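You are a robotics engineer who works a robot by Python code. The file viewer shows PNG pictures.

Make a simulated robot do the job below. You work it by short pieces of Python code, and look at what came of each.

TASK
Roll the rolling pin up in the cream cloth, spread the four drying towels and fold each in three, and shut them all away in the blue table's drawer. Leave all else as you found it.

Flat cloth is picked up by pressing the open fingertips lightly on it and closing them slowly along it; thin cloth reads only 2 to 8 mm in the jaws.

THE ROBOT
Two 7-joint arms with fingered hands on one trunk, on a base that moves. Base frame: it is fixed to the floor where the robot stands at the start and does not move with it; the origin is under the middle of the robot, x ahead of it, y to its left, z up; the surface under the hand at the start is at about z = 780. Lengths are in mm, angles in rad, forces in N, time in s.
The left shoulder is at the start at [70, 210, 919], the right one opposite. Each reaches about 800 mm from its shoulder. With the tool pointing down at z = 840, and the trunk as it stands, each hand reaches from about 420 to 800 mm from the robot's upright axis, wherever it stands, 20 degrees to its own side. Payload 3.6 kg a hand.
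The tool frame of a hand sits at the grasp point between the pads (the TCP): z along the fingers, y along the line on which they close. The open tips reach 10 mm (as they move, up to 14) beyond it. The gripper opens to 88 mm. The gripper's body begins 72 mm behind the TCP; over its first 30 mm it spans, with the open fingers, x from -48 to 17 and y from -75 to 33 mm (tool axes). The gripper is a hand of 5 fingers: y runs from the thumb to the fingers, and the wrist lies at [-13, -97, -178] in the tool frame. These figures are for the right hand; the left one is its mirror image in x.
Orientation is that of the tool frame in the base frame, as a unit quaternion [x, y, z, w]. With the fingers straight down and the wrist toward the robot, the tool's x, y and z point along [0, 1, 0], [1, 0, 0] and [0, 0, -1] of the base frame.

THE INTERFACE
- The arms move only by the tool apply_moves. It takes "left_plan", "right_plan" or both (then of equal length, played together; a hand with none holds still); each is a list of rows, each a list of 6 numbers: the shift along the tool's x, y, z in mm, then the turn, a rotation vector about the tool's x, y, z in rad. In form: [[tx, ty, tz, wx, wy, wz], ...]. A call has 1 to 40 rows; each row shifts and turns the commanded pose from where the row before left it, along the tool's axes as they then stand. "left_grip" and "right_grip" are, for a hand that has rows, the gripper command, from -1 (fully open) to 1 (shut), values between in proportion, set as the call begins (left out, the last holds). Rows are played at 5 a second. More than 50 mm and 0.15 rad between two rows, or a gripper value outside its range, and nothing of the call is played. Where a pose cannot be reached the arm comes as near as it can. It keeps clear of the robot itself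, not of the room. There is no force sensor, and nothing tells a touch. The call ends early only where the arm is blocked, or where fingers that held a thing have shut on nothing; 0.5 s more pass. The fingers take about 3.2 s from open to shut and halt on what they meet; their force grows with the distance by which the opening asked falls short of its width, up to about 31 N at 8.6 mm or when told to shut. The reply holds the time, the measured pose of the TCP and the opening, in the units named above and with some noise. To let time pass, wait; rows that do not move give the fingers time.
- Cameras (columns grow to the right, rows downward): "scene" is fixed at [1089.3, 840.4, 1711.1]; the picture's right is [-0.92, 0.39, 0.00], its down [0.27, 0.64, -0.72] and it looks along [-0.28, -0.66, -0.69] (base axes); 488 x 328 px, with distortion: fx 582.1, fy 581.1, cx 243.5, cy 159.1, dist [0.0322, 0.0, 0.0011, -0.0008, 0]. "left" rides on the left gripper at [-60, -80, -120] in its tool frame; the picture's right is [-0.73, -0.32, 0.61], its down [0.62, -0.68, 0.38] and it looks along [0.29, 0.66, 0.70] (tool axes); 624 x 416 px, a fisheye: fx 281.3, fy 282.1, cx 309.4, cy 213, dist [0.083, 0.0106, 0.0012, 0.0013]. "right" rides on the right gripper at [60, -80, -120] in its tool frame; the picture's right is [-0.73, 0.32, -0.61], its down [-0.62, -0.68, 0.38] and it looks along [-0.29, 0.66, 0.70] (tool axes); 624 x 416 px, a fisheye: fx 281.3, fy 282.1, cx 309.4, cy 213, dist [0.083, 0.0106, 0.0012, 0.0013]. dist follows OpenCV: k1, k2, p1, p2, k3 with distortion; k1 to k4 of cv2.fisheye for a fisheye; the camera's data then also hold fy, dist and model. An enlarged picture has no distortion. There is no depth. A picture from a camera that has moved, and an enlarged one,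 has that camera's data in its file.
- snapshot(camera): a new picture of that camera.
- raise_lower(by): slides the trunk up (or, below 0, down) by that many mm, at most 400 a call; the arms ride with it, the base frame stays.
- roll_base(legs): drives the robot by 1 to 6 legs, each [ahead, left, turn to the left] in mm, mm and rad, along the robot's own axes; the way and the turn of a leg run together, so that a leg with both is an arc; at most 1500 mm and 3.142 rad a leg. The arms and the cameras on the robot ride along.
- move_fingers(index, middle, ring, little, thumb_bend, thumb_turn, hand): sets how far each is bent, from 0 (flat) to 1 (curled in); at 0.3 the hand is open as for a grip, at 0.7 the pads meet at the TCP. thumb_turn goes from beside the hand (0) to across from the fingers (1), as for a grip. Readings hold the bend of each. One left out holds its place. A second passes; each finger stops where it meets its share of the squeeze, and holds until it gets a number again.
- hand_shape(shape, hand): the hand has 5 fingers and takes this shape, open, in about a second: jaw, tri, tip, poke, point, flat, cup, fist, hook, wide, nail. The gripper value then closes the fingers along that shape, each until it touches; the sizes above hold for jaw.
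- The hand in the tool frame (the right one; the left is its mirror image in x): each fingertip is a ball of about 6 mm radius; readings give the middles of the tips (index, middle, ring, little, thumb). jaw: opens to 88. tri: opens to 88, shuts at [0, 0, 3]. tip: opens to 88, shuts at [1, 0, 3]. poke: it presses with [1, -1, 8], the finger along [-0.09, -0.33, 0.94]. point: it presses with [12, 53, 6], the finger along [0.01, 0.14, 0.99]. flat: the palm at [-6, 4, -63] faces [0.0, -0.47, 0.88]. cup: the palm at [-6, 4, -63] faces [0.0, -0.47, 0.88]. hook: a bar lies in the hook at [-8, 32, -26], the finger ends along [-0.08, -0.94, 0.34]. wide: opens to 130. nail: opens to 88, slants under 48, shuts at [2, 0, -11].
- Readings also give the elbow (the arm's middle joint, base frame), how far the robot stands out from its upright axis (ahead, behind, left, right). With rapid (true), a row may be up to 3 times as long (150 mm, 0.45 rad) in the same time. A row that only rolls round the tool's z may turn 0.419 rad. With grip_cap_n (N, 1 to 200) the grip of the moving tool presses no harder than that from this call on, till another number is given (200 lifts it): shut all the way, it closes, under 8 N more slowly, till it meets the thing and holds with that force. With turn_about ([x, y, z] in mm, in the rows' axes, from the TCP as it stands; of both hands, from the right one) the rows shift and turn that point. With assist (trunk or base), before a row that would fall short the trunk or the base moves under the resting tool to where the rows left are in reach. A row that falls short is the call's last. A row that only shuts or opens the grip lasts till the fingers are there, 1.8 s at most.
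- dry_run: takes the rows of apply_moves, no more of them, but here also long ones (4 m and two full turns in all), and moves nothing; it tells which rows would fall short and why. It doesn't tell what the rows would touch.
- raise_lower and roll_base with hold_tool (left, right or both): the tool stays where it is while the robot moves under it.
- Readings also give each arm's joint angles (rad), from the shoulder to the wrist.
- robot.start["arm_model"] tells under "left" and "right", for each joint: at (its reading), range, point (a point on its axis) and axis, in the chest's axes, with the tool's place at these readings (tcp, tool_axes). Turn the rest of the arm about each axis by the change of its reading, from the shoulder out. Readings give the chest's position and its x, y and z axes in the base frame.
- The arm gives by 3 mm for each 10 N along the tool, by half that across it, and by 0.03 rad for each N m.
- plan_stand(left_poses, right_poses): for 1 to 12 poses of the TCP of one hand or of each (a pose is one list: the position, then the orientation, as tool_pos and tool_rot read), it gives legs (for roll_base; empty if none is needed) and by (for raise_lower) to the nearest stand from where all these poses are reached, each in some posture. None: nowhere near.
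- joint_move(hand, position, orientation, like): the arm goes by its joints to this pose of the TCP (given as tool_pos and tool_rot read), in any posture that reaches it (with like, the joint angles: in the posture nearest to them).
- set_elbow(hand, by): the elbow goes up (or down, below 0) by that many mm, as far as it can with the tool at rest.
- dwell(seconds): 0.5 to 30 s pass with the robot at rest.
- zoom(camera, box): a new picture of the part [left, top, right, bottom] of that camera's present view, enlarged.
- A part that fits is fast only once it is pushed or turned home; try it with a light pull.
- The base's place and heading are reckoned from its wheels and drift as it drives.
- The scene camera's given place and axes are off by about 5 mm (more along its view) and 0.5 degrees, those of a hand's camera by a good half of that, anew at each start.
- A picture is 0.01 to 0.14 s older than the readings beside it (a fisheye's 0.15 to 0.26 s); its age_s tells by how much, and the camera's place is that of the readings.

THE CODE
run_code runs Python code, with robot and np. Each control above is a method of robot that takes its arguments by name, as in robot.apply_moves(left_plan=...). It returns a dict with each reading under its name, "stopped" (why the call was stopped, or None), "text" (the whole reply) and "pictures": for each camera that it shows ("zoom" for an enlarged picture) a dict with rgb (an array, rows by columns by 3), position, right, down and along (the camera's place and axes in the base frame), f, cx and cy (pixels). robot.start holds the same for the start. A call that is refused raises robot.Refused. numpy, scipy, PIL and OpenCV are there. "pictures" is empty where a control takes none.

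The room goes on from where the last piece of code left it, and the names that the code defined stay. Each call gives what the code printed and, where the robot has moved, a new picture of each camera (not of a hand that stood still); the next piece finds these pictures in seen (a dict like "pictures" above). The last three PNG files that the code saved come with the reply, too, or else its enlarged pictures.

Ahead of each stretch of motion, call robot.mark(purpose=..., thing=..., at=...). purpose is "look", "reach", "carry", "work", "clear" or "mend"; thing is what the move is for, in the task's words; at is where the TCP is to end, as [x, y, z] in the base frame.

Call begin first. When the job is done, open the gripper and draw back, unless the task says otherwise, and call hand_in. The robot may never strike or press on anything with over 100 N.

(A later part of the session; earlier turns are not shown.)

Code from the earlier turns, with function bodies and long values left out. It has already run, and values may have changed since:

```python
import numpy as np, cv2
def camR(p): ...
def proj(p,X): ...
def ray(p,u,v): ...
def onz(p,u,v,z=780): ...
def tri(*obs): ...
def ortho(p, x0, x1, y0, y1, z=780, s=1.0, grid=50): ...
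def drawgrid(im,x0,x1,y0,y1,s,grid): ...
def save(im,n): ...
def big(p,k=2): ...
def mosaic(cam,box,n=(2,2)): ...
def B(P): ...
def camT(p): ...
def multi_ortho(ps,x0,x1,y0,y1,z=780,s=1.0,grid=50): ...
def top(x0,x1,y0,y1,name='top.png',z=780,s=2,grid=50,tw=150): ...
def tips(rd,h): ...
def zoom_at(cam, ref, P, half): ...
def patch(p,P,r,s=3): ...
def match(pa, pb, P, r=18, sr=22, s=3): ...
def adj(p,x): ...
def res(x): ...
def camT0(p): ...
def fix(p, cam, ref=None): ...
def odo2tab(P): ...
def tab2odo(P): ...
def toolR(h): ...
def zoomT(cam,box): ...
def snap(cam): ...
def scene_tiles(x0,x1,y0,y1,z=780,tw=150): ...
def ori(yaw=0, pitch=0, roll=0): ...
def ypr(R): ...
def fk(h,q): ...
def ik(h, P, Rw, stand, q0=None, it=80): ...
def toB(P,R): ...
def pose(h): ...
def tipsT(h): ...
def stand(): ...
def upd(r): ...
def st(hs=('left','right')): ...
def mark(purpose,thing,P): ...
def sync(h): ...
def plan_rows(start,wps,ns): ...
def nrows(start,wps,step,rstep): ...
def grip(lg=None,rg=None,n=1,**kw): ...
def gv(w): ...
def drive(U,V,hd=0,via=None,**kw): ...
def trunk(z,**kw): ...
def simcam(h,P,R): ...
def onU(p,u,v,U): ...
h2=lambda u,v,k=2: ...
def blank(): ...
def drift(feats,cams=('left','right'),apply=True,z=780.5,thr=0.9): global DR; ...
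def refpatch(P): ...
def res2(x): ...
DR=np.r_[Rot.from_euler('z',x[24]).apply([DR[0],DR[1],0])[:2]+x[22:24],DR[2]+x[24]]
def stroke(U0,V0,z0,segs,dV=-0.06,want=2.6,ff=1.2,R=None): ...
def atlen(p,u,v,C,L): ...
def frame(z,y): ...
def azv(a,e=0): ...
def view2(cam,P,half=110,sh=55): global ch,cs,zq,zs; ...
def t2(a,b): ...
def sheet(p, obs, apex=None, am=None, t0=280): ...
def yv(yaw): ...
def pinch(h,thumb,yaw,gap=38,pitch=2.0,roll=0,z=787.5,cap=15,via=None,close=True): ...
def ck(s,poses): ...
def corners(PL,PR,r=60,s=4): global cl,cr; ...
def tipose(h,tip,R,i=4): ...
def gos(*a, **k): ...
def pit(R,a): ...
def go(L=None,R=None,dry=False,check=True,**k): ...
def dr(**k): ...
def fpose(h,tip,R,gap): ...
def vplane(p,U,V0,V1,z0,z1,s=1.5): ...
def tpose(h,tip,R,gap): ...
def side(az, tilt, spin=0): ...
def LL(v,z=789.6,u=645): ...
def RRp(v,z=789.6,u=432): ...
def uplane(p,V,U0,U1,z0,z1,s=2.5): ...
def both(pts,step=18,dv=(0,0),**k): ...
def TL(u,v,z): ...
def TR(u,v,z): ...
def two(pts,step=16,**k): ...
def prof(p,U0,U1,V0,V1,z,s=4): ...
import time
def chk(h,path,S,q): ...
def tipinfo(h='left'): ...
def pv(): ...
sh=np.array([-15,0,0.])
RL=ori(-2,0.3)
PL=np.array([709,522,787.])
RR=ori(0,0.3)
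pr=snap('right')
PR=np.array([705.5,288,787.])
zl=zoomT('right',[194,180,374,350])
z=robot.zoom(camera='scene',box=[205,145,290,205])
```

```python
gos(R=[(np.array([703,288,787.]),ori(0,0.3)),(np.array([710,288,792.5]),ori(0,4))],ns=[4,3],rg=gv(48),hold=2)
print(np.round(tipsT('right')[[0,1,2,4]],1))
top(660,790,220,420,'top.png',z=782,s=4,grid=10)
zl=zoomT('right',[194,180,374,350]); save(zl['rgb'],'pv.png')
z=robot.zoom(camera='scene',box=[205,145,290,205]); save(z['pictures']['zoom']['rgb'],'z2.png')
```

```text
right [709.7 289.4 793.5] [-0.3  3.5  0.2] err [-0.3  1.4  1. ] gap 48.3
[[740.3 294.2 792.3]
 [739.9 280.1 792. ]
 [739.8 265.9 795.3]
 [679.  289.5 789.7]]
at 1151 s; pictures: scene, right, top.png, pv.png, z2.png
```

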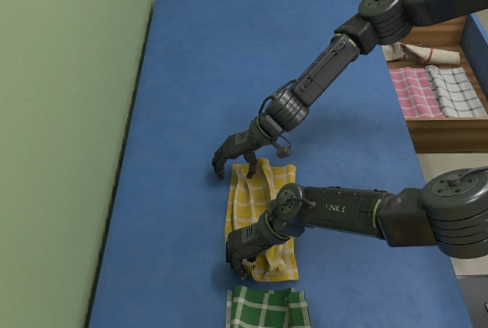

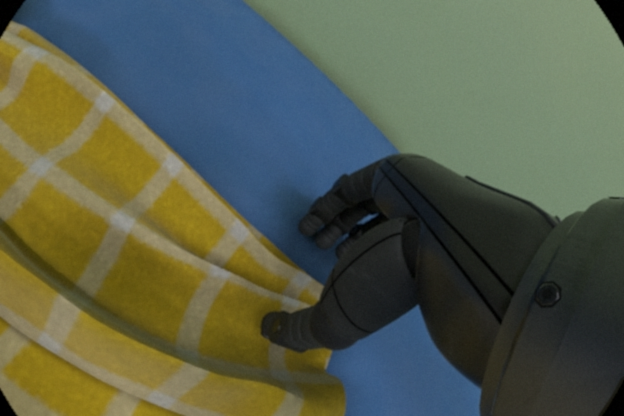

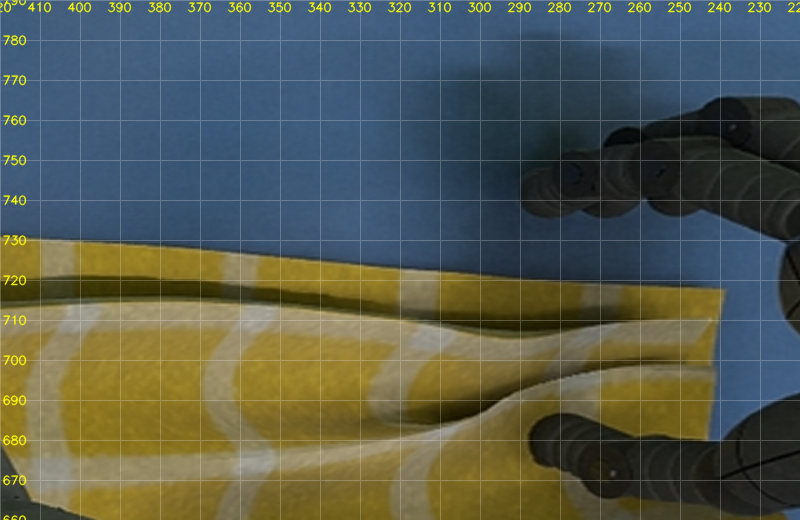

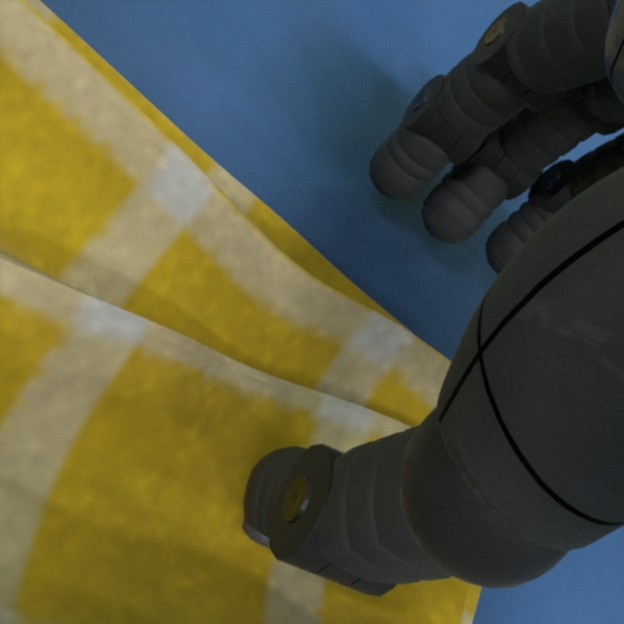

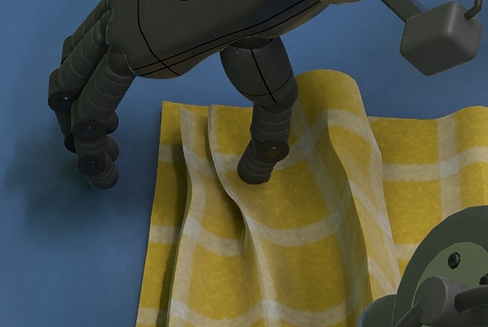

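```python
RR=ori(3,0.8)
PR=np.array([686,288,787.])
gos(R=[(np.array([706,288,803.]),ori(1,3)),(PR+[2,0,17],RR)],step=8,rg=gv(43),hold=1)
print(np.round(tipsT('right')[[0,1,2,4]],1))
gos(R=[(PR,RR)],step=6,hold=1)
print(np.round(tipsT('right')[[0,1,2,4]],1))
gos(R=[(PR+[-13,-0.7,0],RR)],rg=gv(15),step=2.7,hold=2)
zl=zoomT('right',[194,180,374,350]); save(zl['rgb'],'pv.png')
z=robot.zoom(camera='scene',box=[215,145,300,205]); save(z['pictures']['zoom']['rgb'],'z2.png')
```

```text
right [688.2 288.6 804.3] [2.9 1.  0.2] err [0.2 0.6 0.3] gap 42.3
[[715.3 295.  802.1]
 [715.5 280.9 801.5]
 [717.  267.6 804.2]
 [660.4 286.7 802.3]]
right [686.7 289.1 791.5] [2.9 0.9 0.3] err [0.7 1.1 4.5] gap 42.8
[[715.1 295.5 789. ]
 [714.  281.3 788.7]
 [715.5 268.  791.3]
 [658.3 287.  789.2]]
right [674.5 288.8 790.3] [3.  1.1 0.2] err [1.5 1.5 3.3] gap 9.0
at 1155 s; pictures: scene, right, pv.png, z2.png
```

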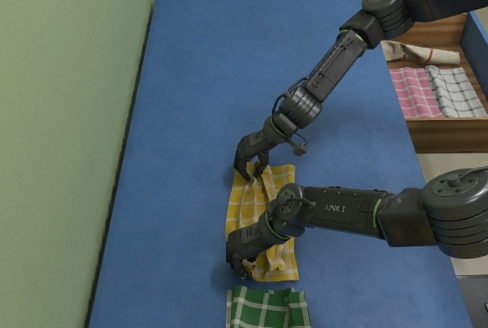

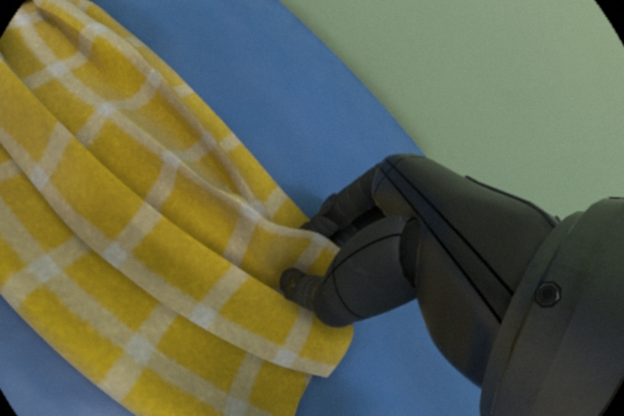

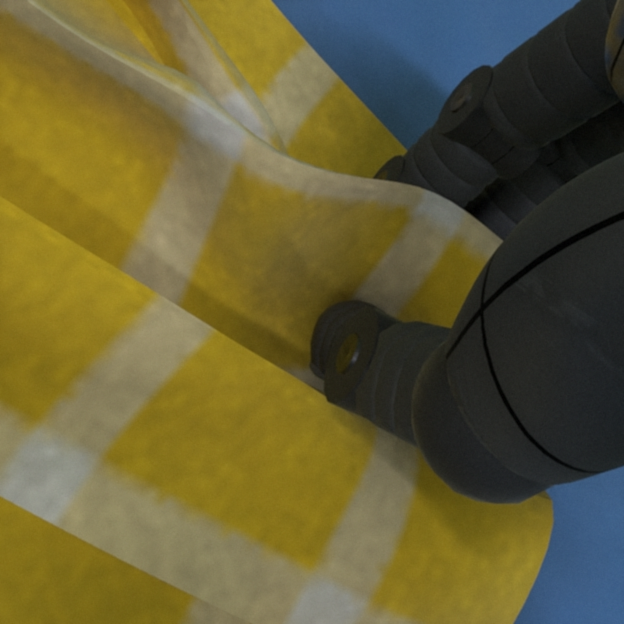

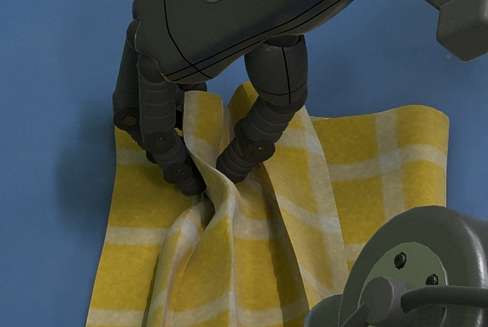

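```python
gos(R=[(np.array([675,288,797.]),ori(3,3))],step=5,rg=gv(22))
gos(R=[(np.array([684,288,798.]),ori(3,3))],step=2.7,rg=gv(40),hold=2)
print(np.round(tipsT('right')[[0,1,2,4]],1))
top(630,760,220,420,'top.png',z=782,s=4,grid=10)
zl=zoomT('right',[194,180,374,350]); save(zl['rgb'],'pv.png')
z=robot.zoom(camera='scene',box=[215,145,300,205]); save(z['pictures']['zoom']['rgb'],'z2.png')
```

```text
right [674.9 288.6 796.1] [3.  2.9 0.1] err [-0.1  0.6 -0.9] gap 23.5
right [684.3 289.1 797.6] [3.  2.9 0.1] err [ 0.3  1.1 -0.4] gap 38.2
[[709.7 295.3 795.3]
 [710.8 280.9 796.2]
 [711.7 267.6 799.3]
 [657.7 288.1 794.6]]
at 1158 s; pictures: scene, right, top.png, pv.png, z2.png
```

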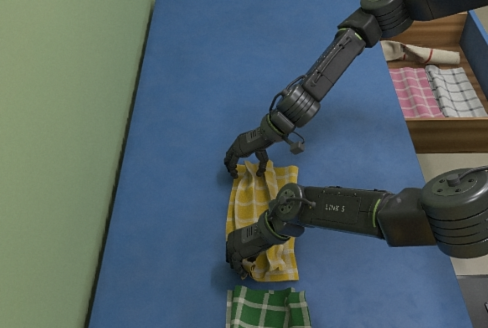

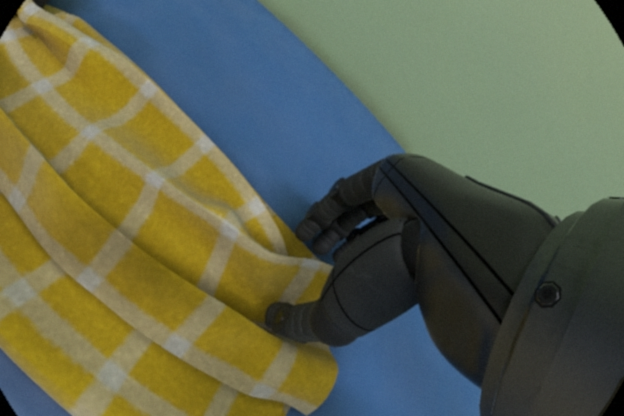

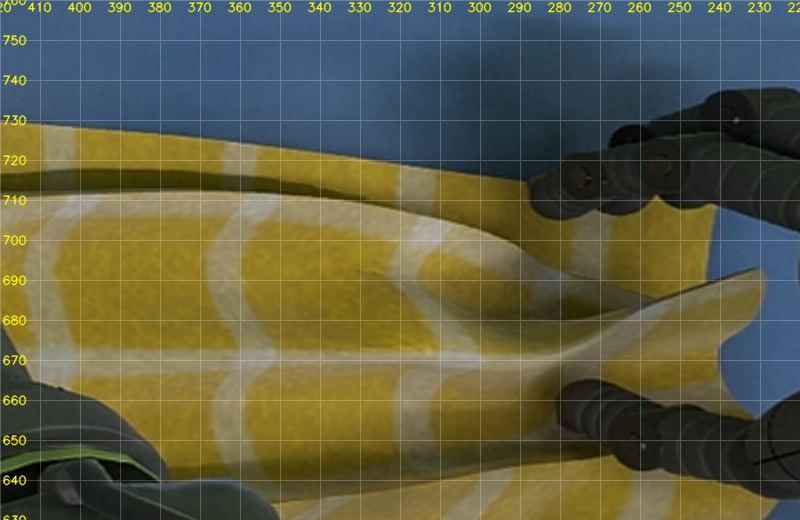

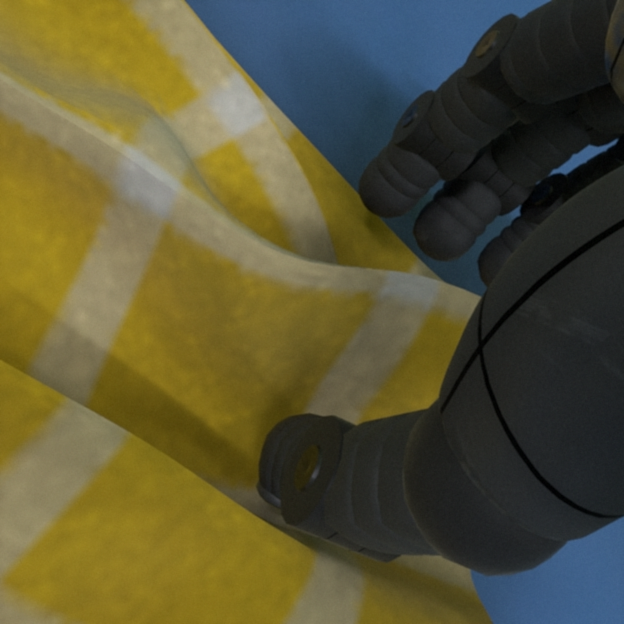

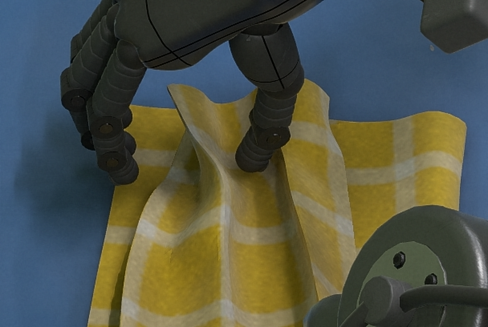

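```python
RR=ori(-3,0.3)
PR=np.array([679,280,787.])
gos(R=[(PR+[0,0,10],RR),(PR,RR)],step=5,hold=1)
print(np.round(tipsT('right')[[0,1,2,4]],1))
gos(R=[(PR+[-11,0.6,0],RR)],rg=gv(15),step=2.7,hold=2)
print(np.round(tipsT('right')[[0,1,2,4]],1))
zl=zoomT('right',[194,180,374,350]); save(zl['rgb'],'pv.png')
z=robot.zoom(camera='scene',box=[215,145,300,205]); save(z['pictures']['zoom']['rgb'],'z2.png')
```

```text
right [679.3 280.7 791.1] [-3.1  0.1  0.4] err [0.3 0.7 4.1] gap 39.1
[[706.7 284.5 786.9]
 [704.6 269.7 788.4]
 [704.3 256.4 791.4]
 [651.5 281.1 789.7]]
right [669.7 282.1 790.1] [-3.1  0.5  0.4] err [1.7 1.5 3.1] gap 12.2
[[680.8 286.9 787.1]
 [680.6 273.  786.8]
 [676.1 258.9 790.3]
 [663.2 282.9 790. ]]
at 1162 s; pictures: scene, right, pv.png, z2.png
```

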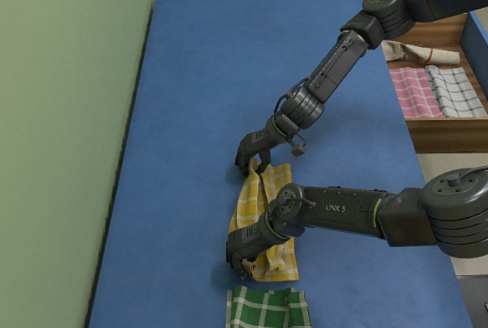

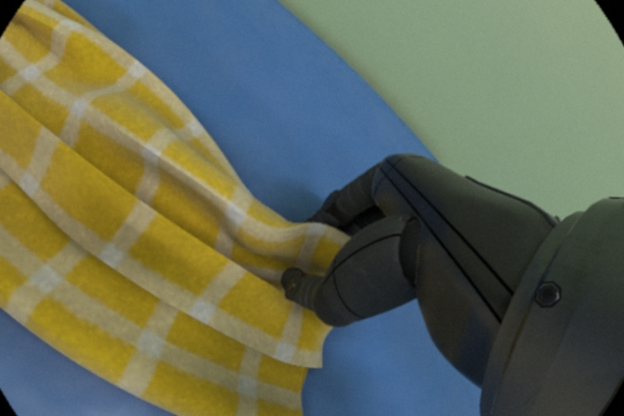

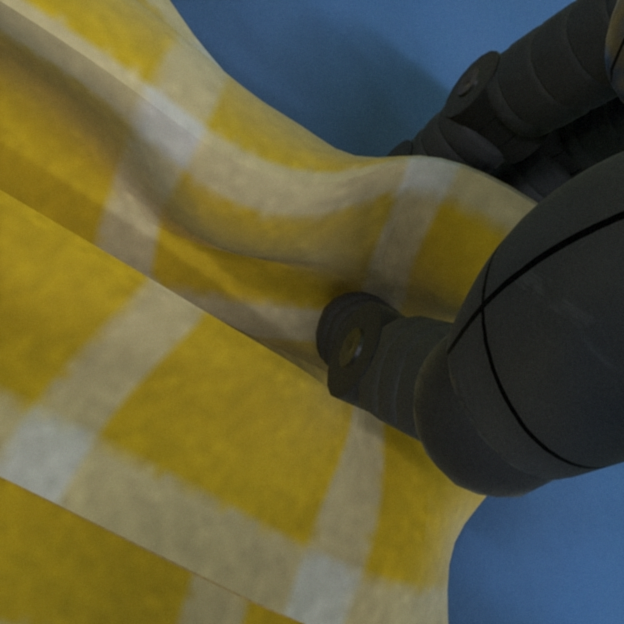

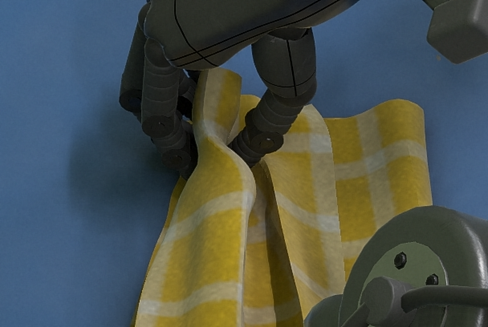

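```python
grip(rg=1,n=3,grip_cap_n=13)
mark('carry','yellow towel',[672,522,832])
RL=ori(-2,0); RR=ori(-1,0)
gos(L=[(np.array([674,523,832.]),RL)],R=[(np.array([662,279,832.]),RR)],step=9)
pv()
z=robot.zoom(camera='scene',box=[215,235,310,300]); save(z['pictures']['zoom']['rgb'],'z1.png')
z=robot.zoom(camera='scene',box=[215,130,310,220]); save(z['pictures']['zoom']['rgb'],'z2.png')
```

```text
gaps 0.0 8.3
left [673.9 522.4 832. ] [-1.9 -0.   0. ] err [-0.1 -0.6 -0. ] gap 0.0
right [663.2 279.5 830.8] [-1.1 -0.2  0.1] err [ 1.2  0.5 -1.2] gap 7.6
at 1165 s; pictures: scene, right, left, pv.png, z1.png, z2.png
```

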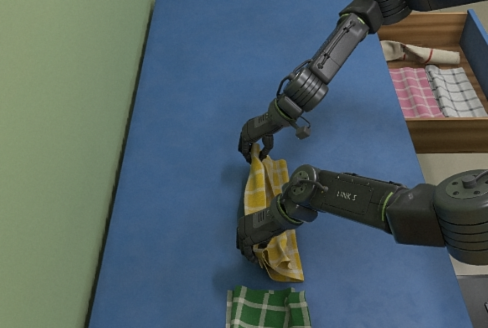

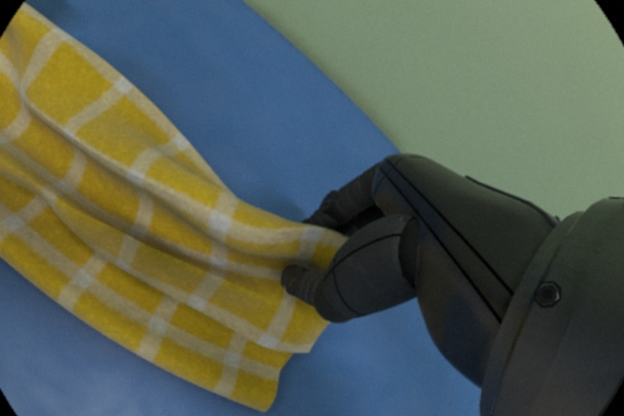

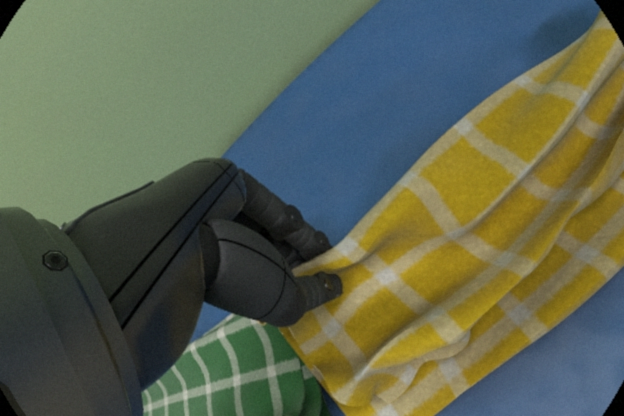

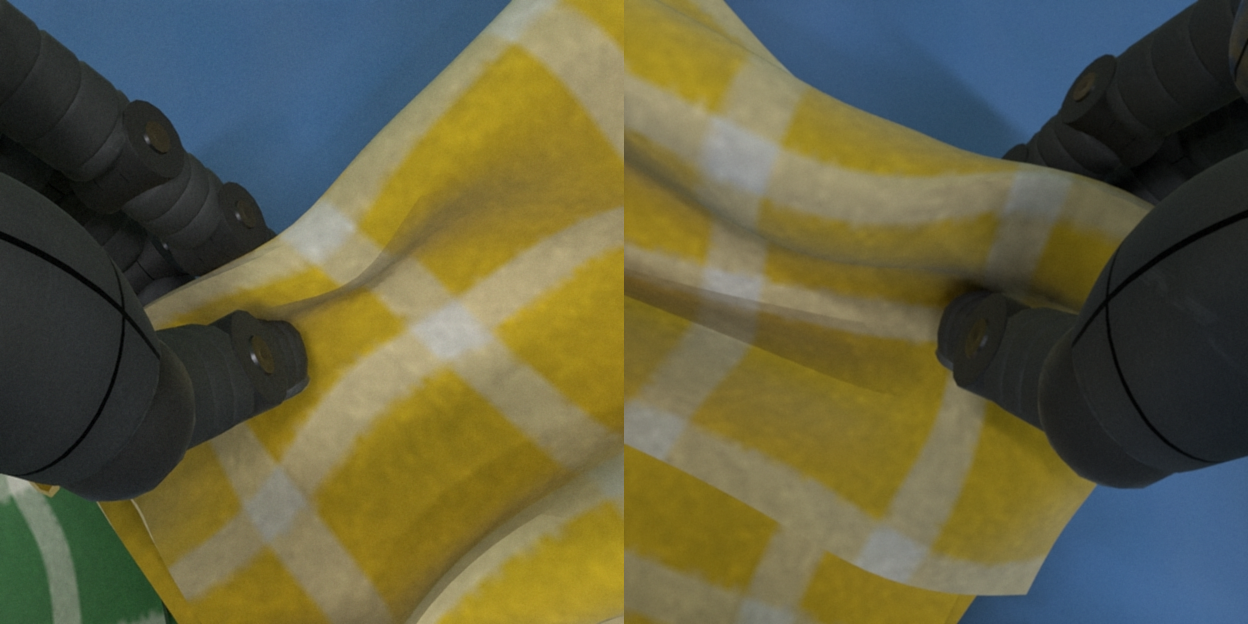

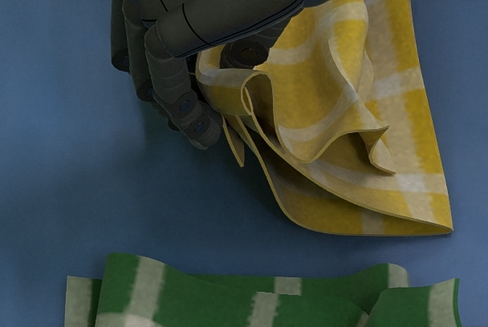

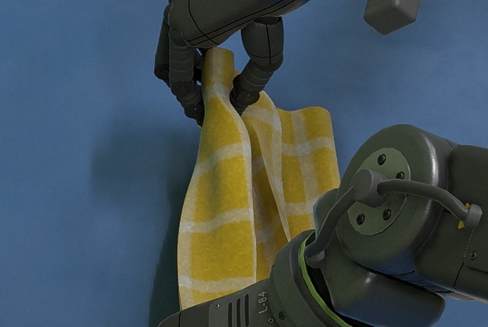

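```python
mark('carry','yellow towel',[630,523,930])
VL,VR=523,278
two([(645,880,640,875),(630,932,630,925)],step=13)
time.sleep(0.7)
zs=zoomT('scene',[225,190,325,290]); save(zs['rgb'],'z1.png')
save(np.array(uplane(zs,560,540,720,770,980,3)),'u.png')
pl=snap('left'); pr=snap('right')
save(np.vstack([np.array(vplane(p,612,200,600,770,980,2.0)) for p in (pl,pr)]),'v.png')
```

```text
left [630.6 522.4 931.8] [-1.9 -0.1  0.1] err [ 0.6 -0.6 -0.2] gap 0.0
right [630.5 278.7 924.5] [-1.2 -0.2  0.1] err [ 0.5  0.7 -0.5] gap 7.6
at 1168 s; pictures: scene, right, left, z1.png, u.png, v.png
```

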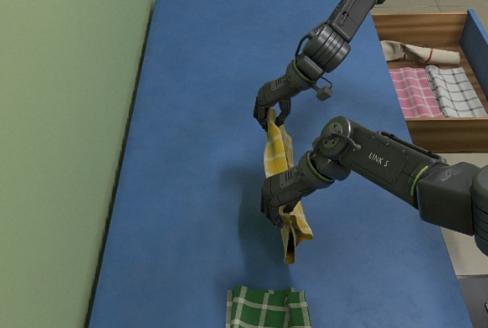

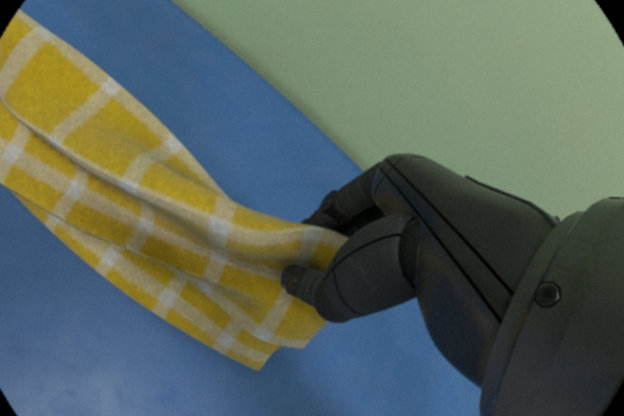

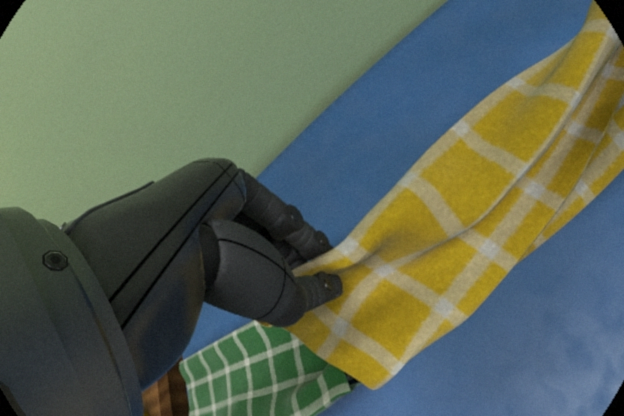

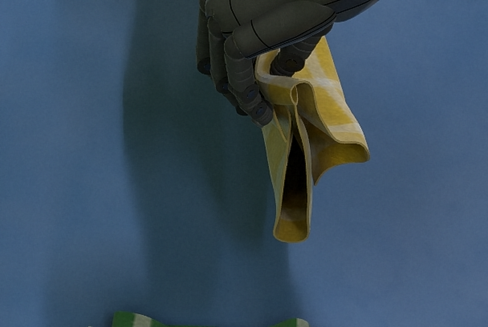

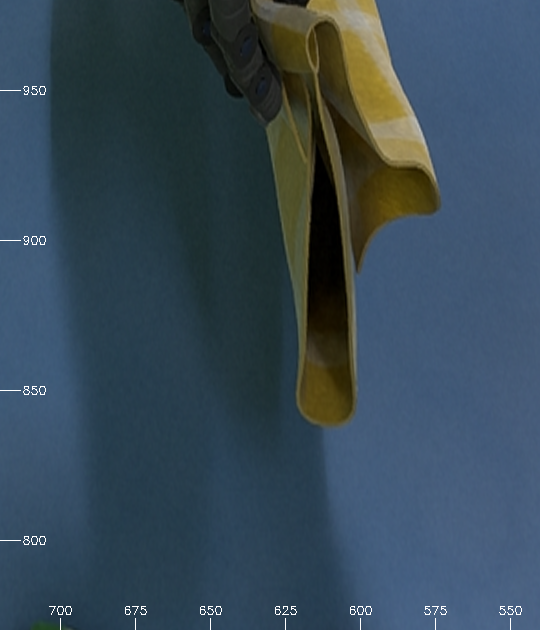

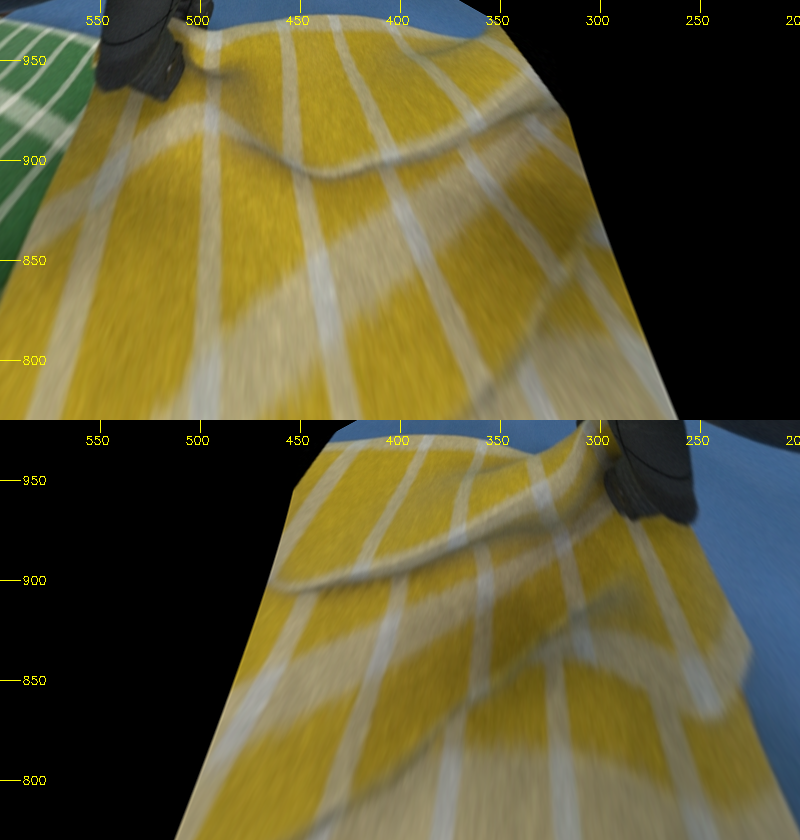

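```python
mark('carry','yellow towel',[150,-57,800])
drive(-225,-175,0)
VL,VR=-57,-302
RL=ori(-2,0); RR=ori(-1,0)
two([(260,900,260,890),(185,835,185,820),(155,790,155,773)],step=17)
st(); time.sleep(0.6)
pl=snap('left'); pr=snap('right')
save(np.vstack([np.array(ortho(p,-60,330,-560,100,z=636,s=1.3,grid=50)) for p in (pl,pr)]),'o2.png')
z=robot.zoom(camera='scene',box=[370,0,488,140]); save(z['pictures']['zoom']['rgb'],'z1.png')
```

```text
left [357.4 -52.3 931.1] [-2.3 -0.1  0.1] gap 0.0 q [ 1.59  0.59 -1.96  1.74  0.82 -1.    1.43]
right [ 356.5 -295.7  923.9] [-1.4 -0.3  0. ] gap 7.6 q [ 1.21  0.7  -1.48  1.76  0.67 -1.22  1.23]
stand [-218.8 -163.7    0.6 1224.5] t 1171.6
left [153.9 -58.8 789.7] [-2.3 -0.   0. ] err [-1.1 -1.8 -0.3] gap 0.0
right [ 154.1 -302.4  773.5] [-0.9 -0.1  0.1] err [-0.9 -0.4  0.5] gap 7.6
left [153.9 -58.8 789.7] [-2.3 -0.   0. ] gap 0.0 q [ 1.19  0.64 -2.16  2.13  0.14 -1.31  1.97]
right [ 154.1 -302.4  773.5] [-0.9 -0.1  0.1] gap 7.6 q [ 0.77  0.84 -1.72  2.11  0.01 -1.28  1.69]
stand [-218.7 -163.8    0.6 1224.8] t 1176.0
at 1176 s; pictures: scene, right, left, o2.png, z1.png
```

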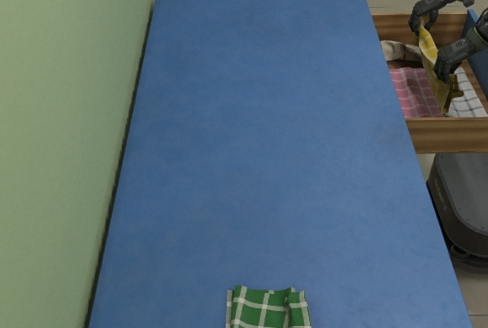

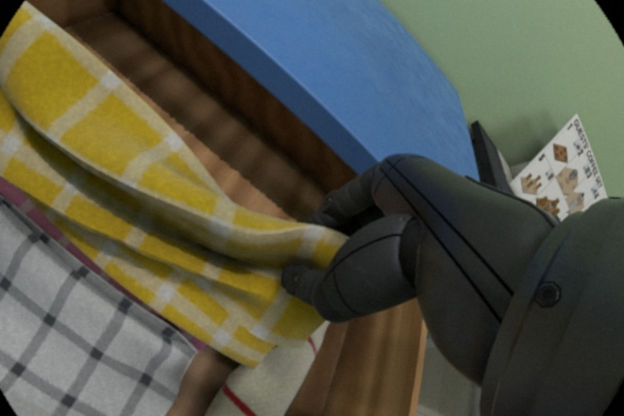

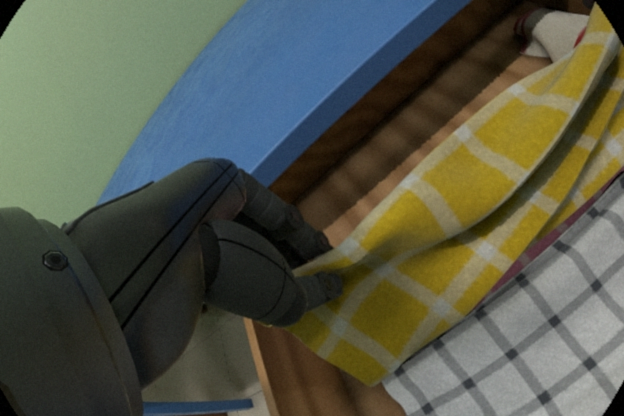

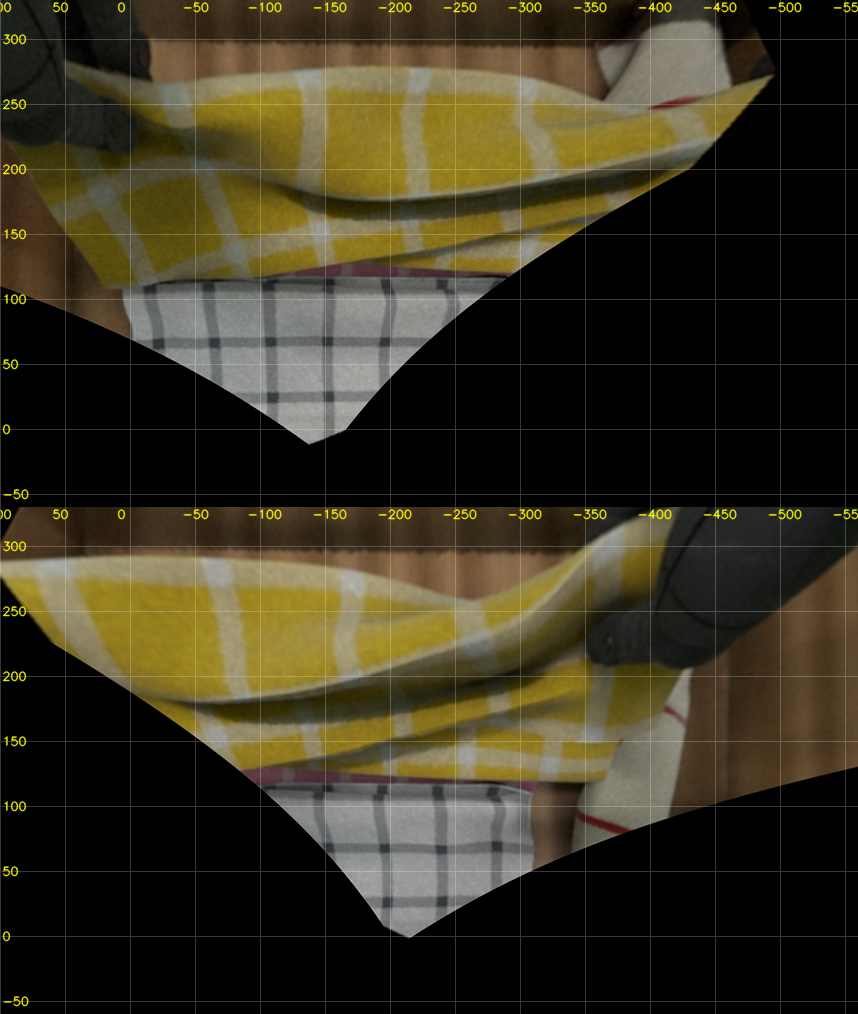

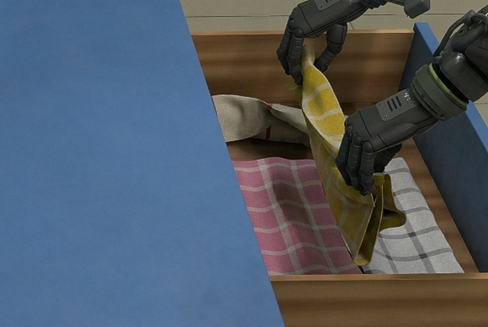

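```python
DR[:2]+=np.array([4,-22]); sync('left'); sync('right')
VL,VR=-58,-303
mark('carry','yellow towel',[226,-58,664])
two([(166,765,166,748),(170,738,170,720)],step=11)
RL=ori(-2,-6); RR=ori(-1,-6)
two([(198,702,192,692),(226,665,210,665)],step=10)
z=robot.zoom(camera='scene',box=[380,30,488,130]); save(z['pictures']['zoom']['rgb'],'z1.png')
pl=snap('left'); pr=snap('right')
save(np.vstack([np.array(ortho(p,60,320,-400,60,z=648,s=2,grid=50)) for p in (pl,pr)]),'o2.png')
```

```text
left [169.8 -57.6 738.3] [-1.7 -0.1  0.1] err [-0.2  0.4  0.3] gap 0.0
right [ 170.  -303.4  719.9] [-0.9 -0.1  0.1] err [ 0.  -0.4 -0.1] gap 7.6
left [225.5 -57.8 665.3] [-1.8 -5.9 -0.1] err [-0.5  0.2  0.3] gap 0.0
right [ 210.5 -303.1  665.2] [-0.9 -5.8  0.2] err [ 0.5 -0.1  0.2] gap 7.6
at 1181 s; pictures: scene, right, left, z1.png, o2.png
```

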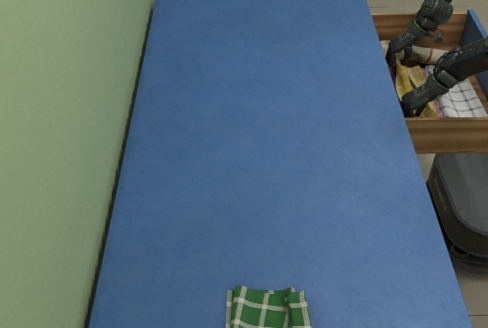

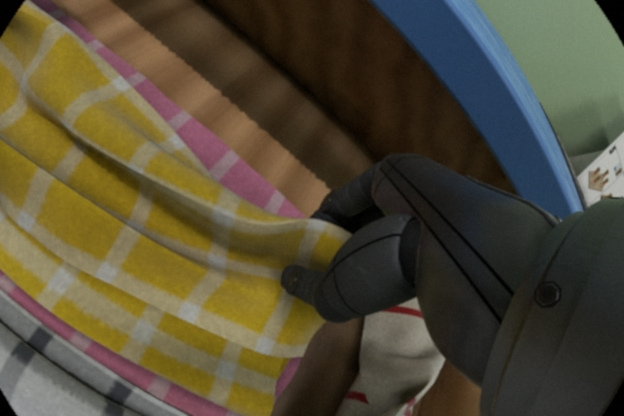

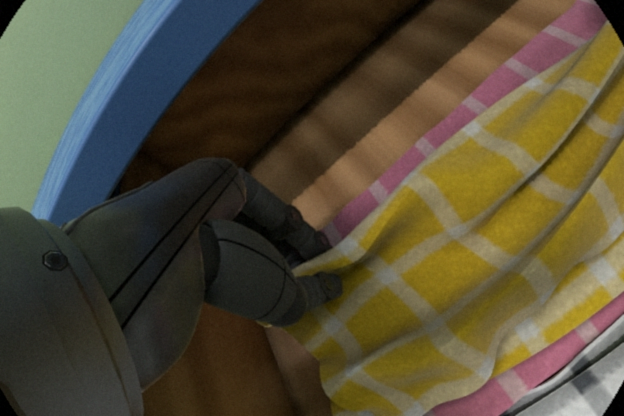

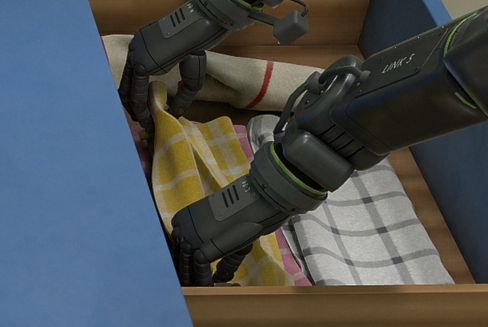

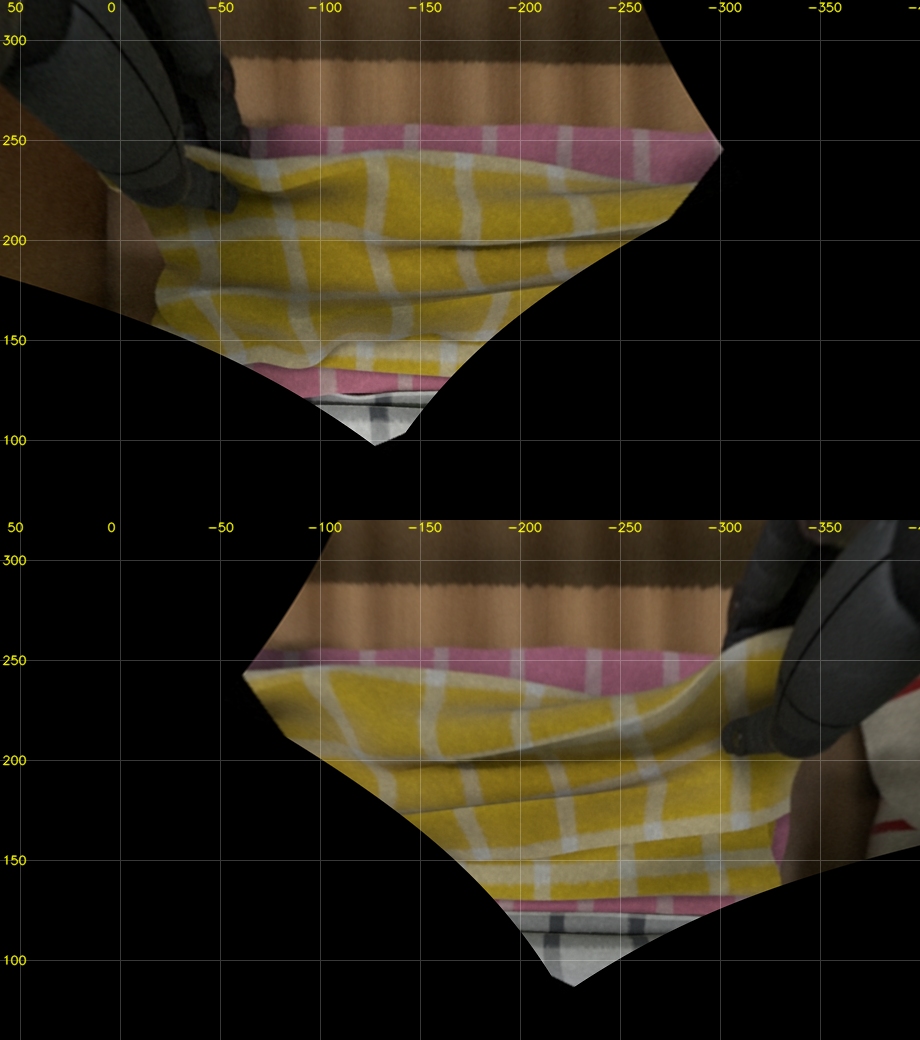

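```python
mark('work','yellow towel',[251,-58,644])
RL=ori(-2,0); RR=ori(-1,0)
two([(233,644,217,644)],step=7)
print(np.round(tipsT('left')[[0,1,4]],1),np.round(tipsT('right')[[0,1,4]],1))
grip(lg=gv(14),rg=gv(18),n=1)
two([(250,644,236,644)],step=2.7,lg=gv(48),rg=gv(56),hold=2)
print(np.round(tipsT('left')[[0,1,4]],1),np.round(tipsT('right')[[0,1,4]],1))
mark('clear','yellow towel',[235,-58,690])
two([(250,660,237,660),(236,688,228,688)],step=9)
z=robot.zoom(camera='scene',box=[380,30,488,130]); save(z['pictures']['zoom']['rgb'],'z1.png')
pl=snap('left'); pr=snap('right')
save(np.vstack([np.array(ortho(p,60,320,-400,60,z=648,s=2,grid=50)) for p in (pl,pr)]),'o2.png')
```

```text
left [231.9 -57.5 644.1] [-1.7 -0.1 -0.2] err [-1.1  0.5  0.1] gap 0.0
right [ 217.3 -302.9  644.3] [-0.9  0.1  0.1] err [0.3 0.1 0.3] gap 7.4
[[236.7 -65.3 639.1]
 [235.5 -49.  641.5]
 [223.4 -58.5 641.5]] [[ 227.9 -297.5  641.7]
 [ 226.1 -312.3  641.5]
 [ 212.6 -301.8  642.7]]
gaps 13.3 18.9
left [249.2 -57.2 643.8] [-1.7 -0.1 -0.1] err [-0.8  0.8 -0.2] gap 47.1
right [ 236.5 -304.2  643.6] [-0.9  0.1  0.1] err [ 0.5 -1.2 -0.4] gap 56.1
[[278.4 -64.  640.6]
 [280.2 -49.3 638.6]
 [218.1 -56.  640.9]] [[ 271.3 -300.1  640.2]
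 [ 270.2 -314.   640.3]
 [ 201.2 -303.4  640.8]]
left [234.7 -56.8 687.9] [-1.7 -0.1 -0.1] err [-1.3  1.2 -0.1] gap 47.1
right [ 228.2 -303.9  687.8] [-0.9  0.1  0.1] err [ 0.2 -0.9 -0.2] gap 56.1
at 1189 s; pictures: scene, right, left, z1.png, o2.png
```

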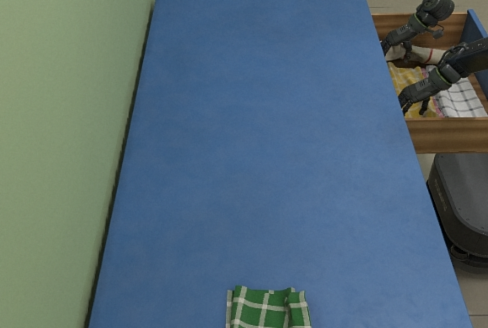

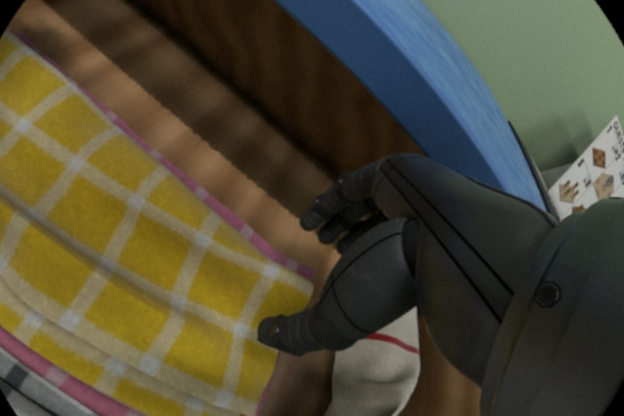

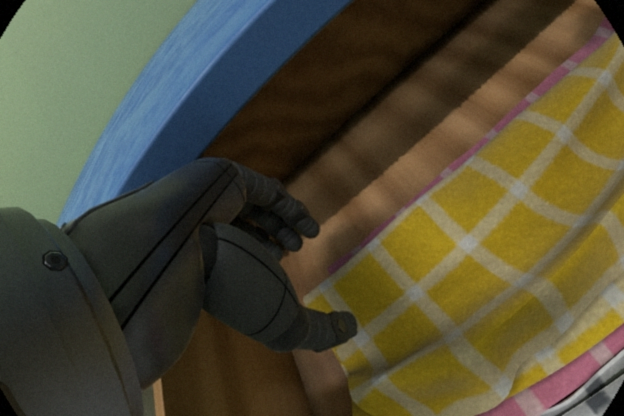

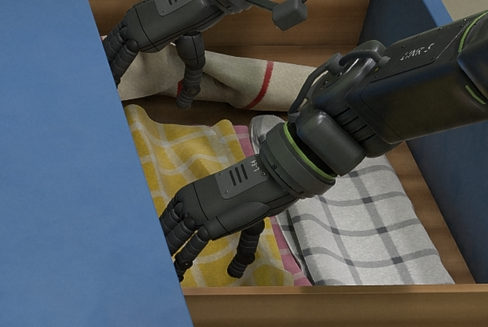

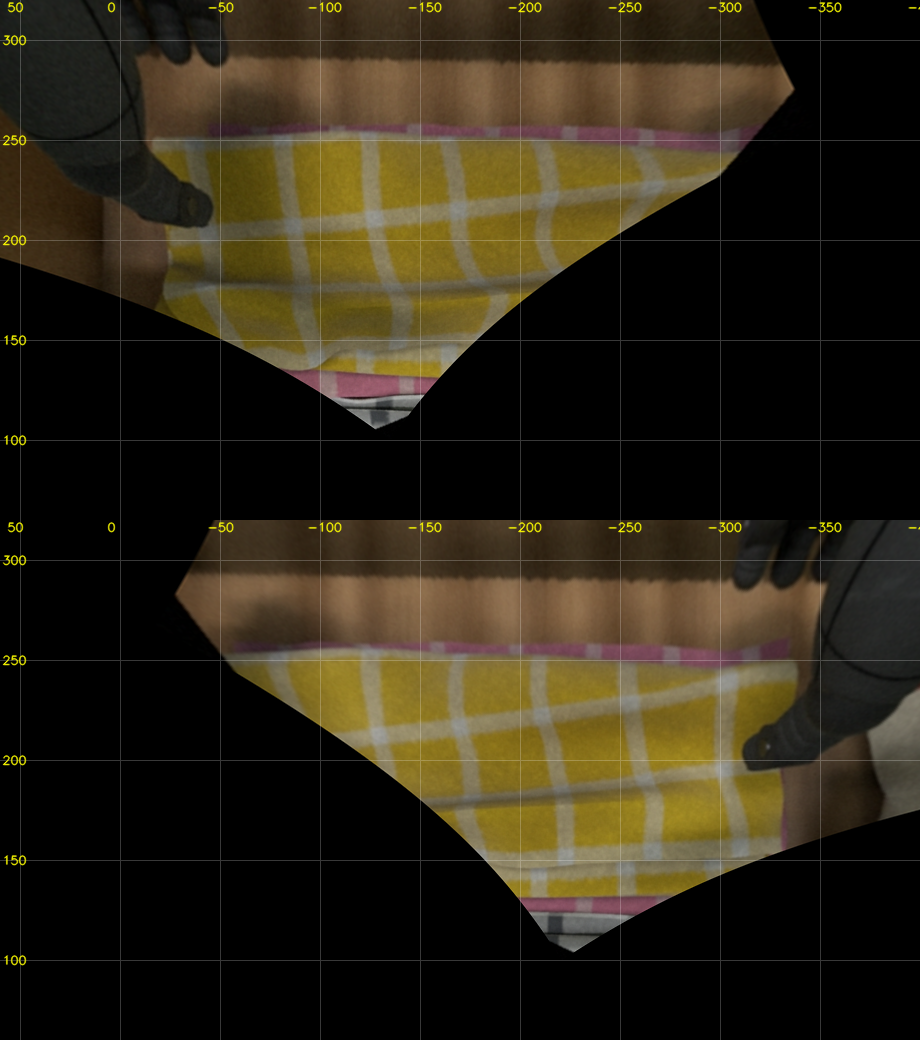

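```python
mark('look','yellow towel',[185,-475,772])
go(L=[(np.array([212,-58,712.]),RL),(np.array([200,-58,740.]),RL)],R=[(np.array([200,-350,735.]),ori(20,0)),(np.array([185,-475,772.]),ori(55,0))],step=22)
time.sleep(0.4)
pr=snap('right')
z=zoom_at('right',pr,np.array([195,-335,645.]),55); save(z['rgb'],'z1.png')
save(np.array(uplane(z,-335,100,290,620,690,6)),'u.png')
```

```text
left [199.2 -57.9 740.4] [-1.7 -0.1 -0.1] err [-0.8  0.1  0.4] gap 47.1
right [ 184.5 -476.4  771.5] [55.   0.1 -0.4] err [-0.5 -1.4 -0.5] gap 56.1
at 1192 s; pictures: scene, right, left, z1.png, u.png
```

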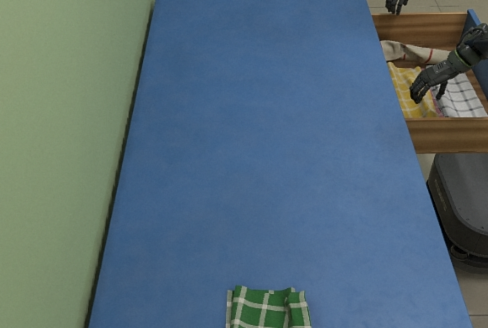

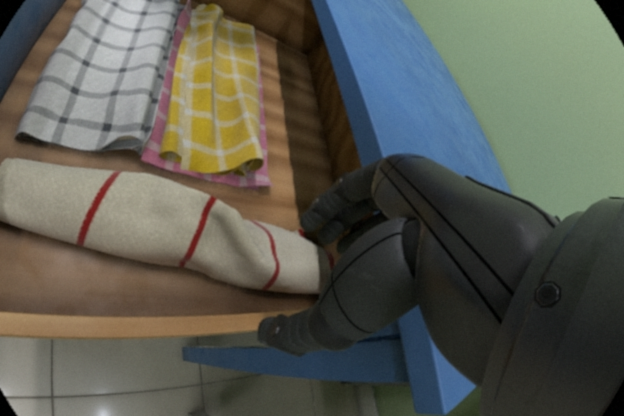

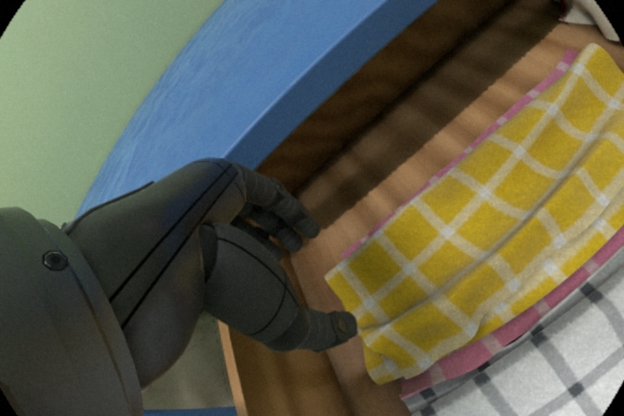

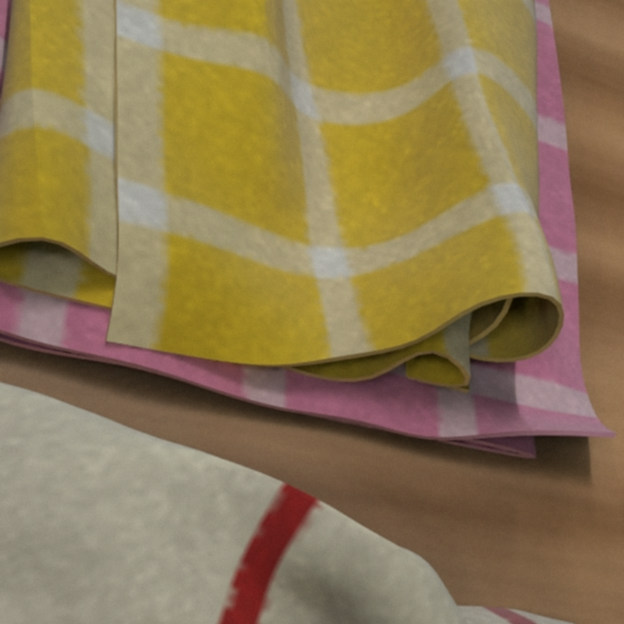

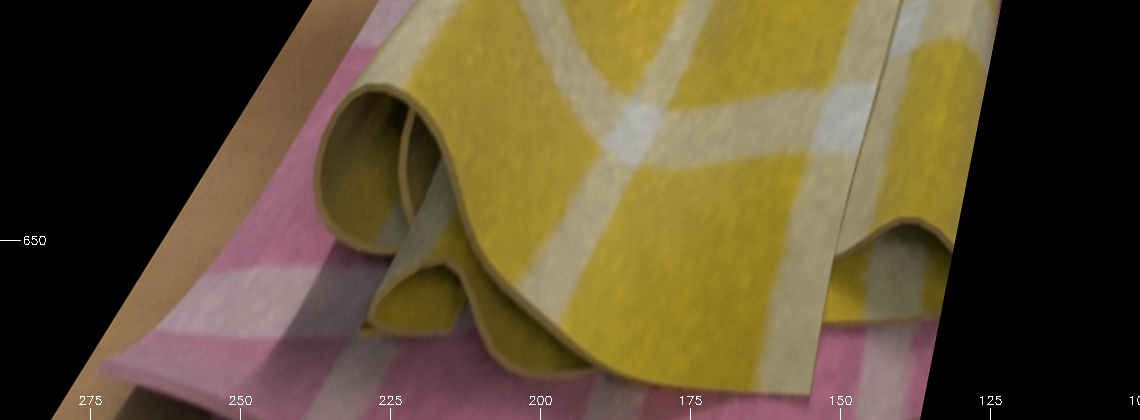

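```python
z=zoom_at('right',pr,np.array([135,-335,645.]),50); save(z['rgb'],'z1.png')
mark('mend','yellow towel',[156,-62,695])
RL=ori(0,2); RR=ori(0,2)
go(L=[(np.array([185,-60,725.]),RL),(np.array([160,-62,698.]),RL)],R=[(np.array([178,-370,750.]),ori(22,1)),(np.array([160,-296,698.]),RR)],step=22,lg=gv(45),rg=gv(45))
time.sleep(0.4)
pl=snap('left'); pr=snap('right')
save(np.vstack([np.array(ortho(p,80,270,-360,10,z=648,s=3,grid=20)) for p in (pl,pr)]),'o2.png')
z=robot.zoom(camera='scene',box=[380,50,470,125]); save(z['pictures']['zoom']['rgb'],'z2.png')
```

```text
left [159.1 -61.9 698.5] [ 0.3  1.8 -0.1] err [-0.9  0.1  0.5] gap 44.6
right [ 159.8 -296.5  698.3] [-0.1  2.3  0.1] err [-0.2 -0.5  0.3] gap 44.9
at 1195 s; pictures: scene, right, left, z1.png, o2.png, z2.png
```

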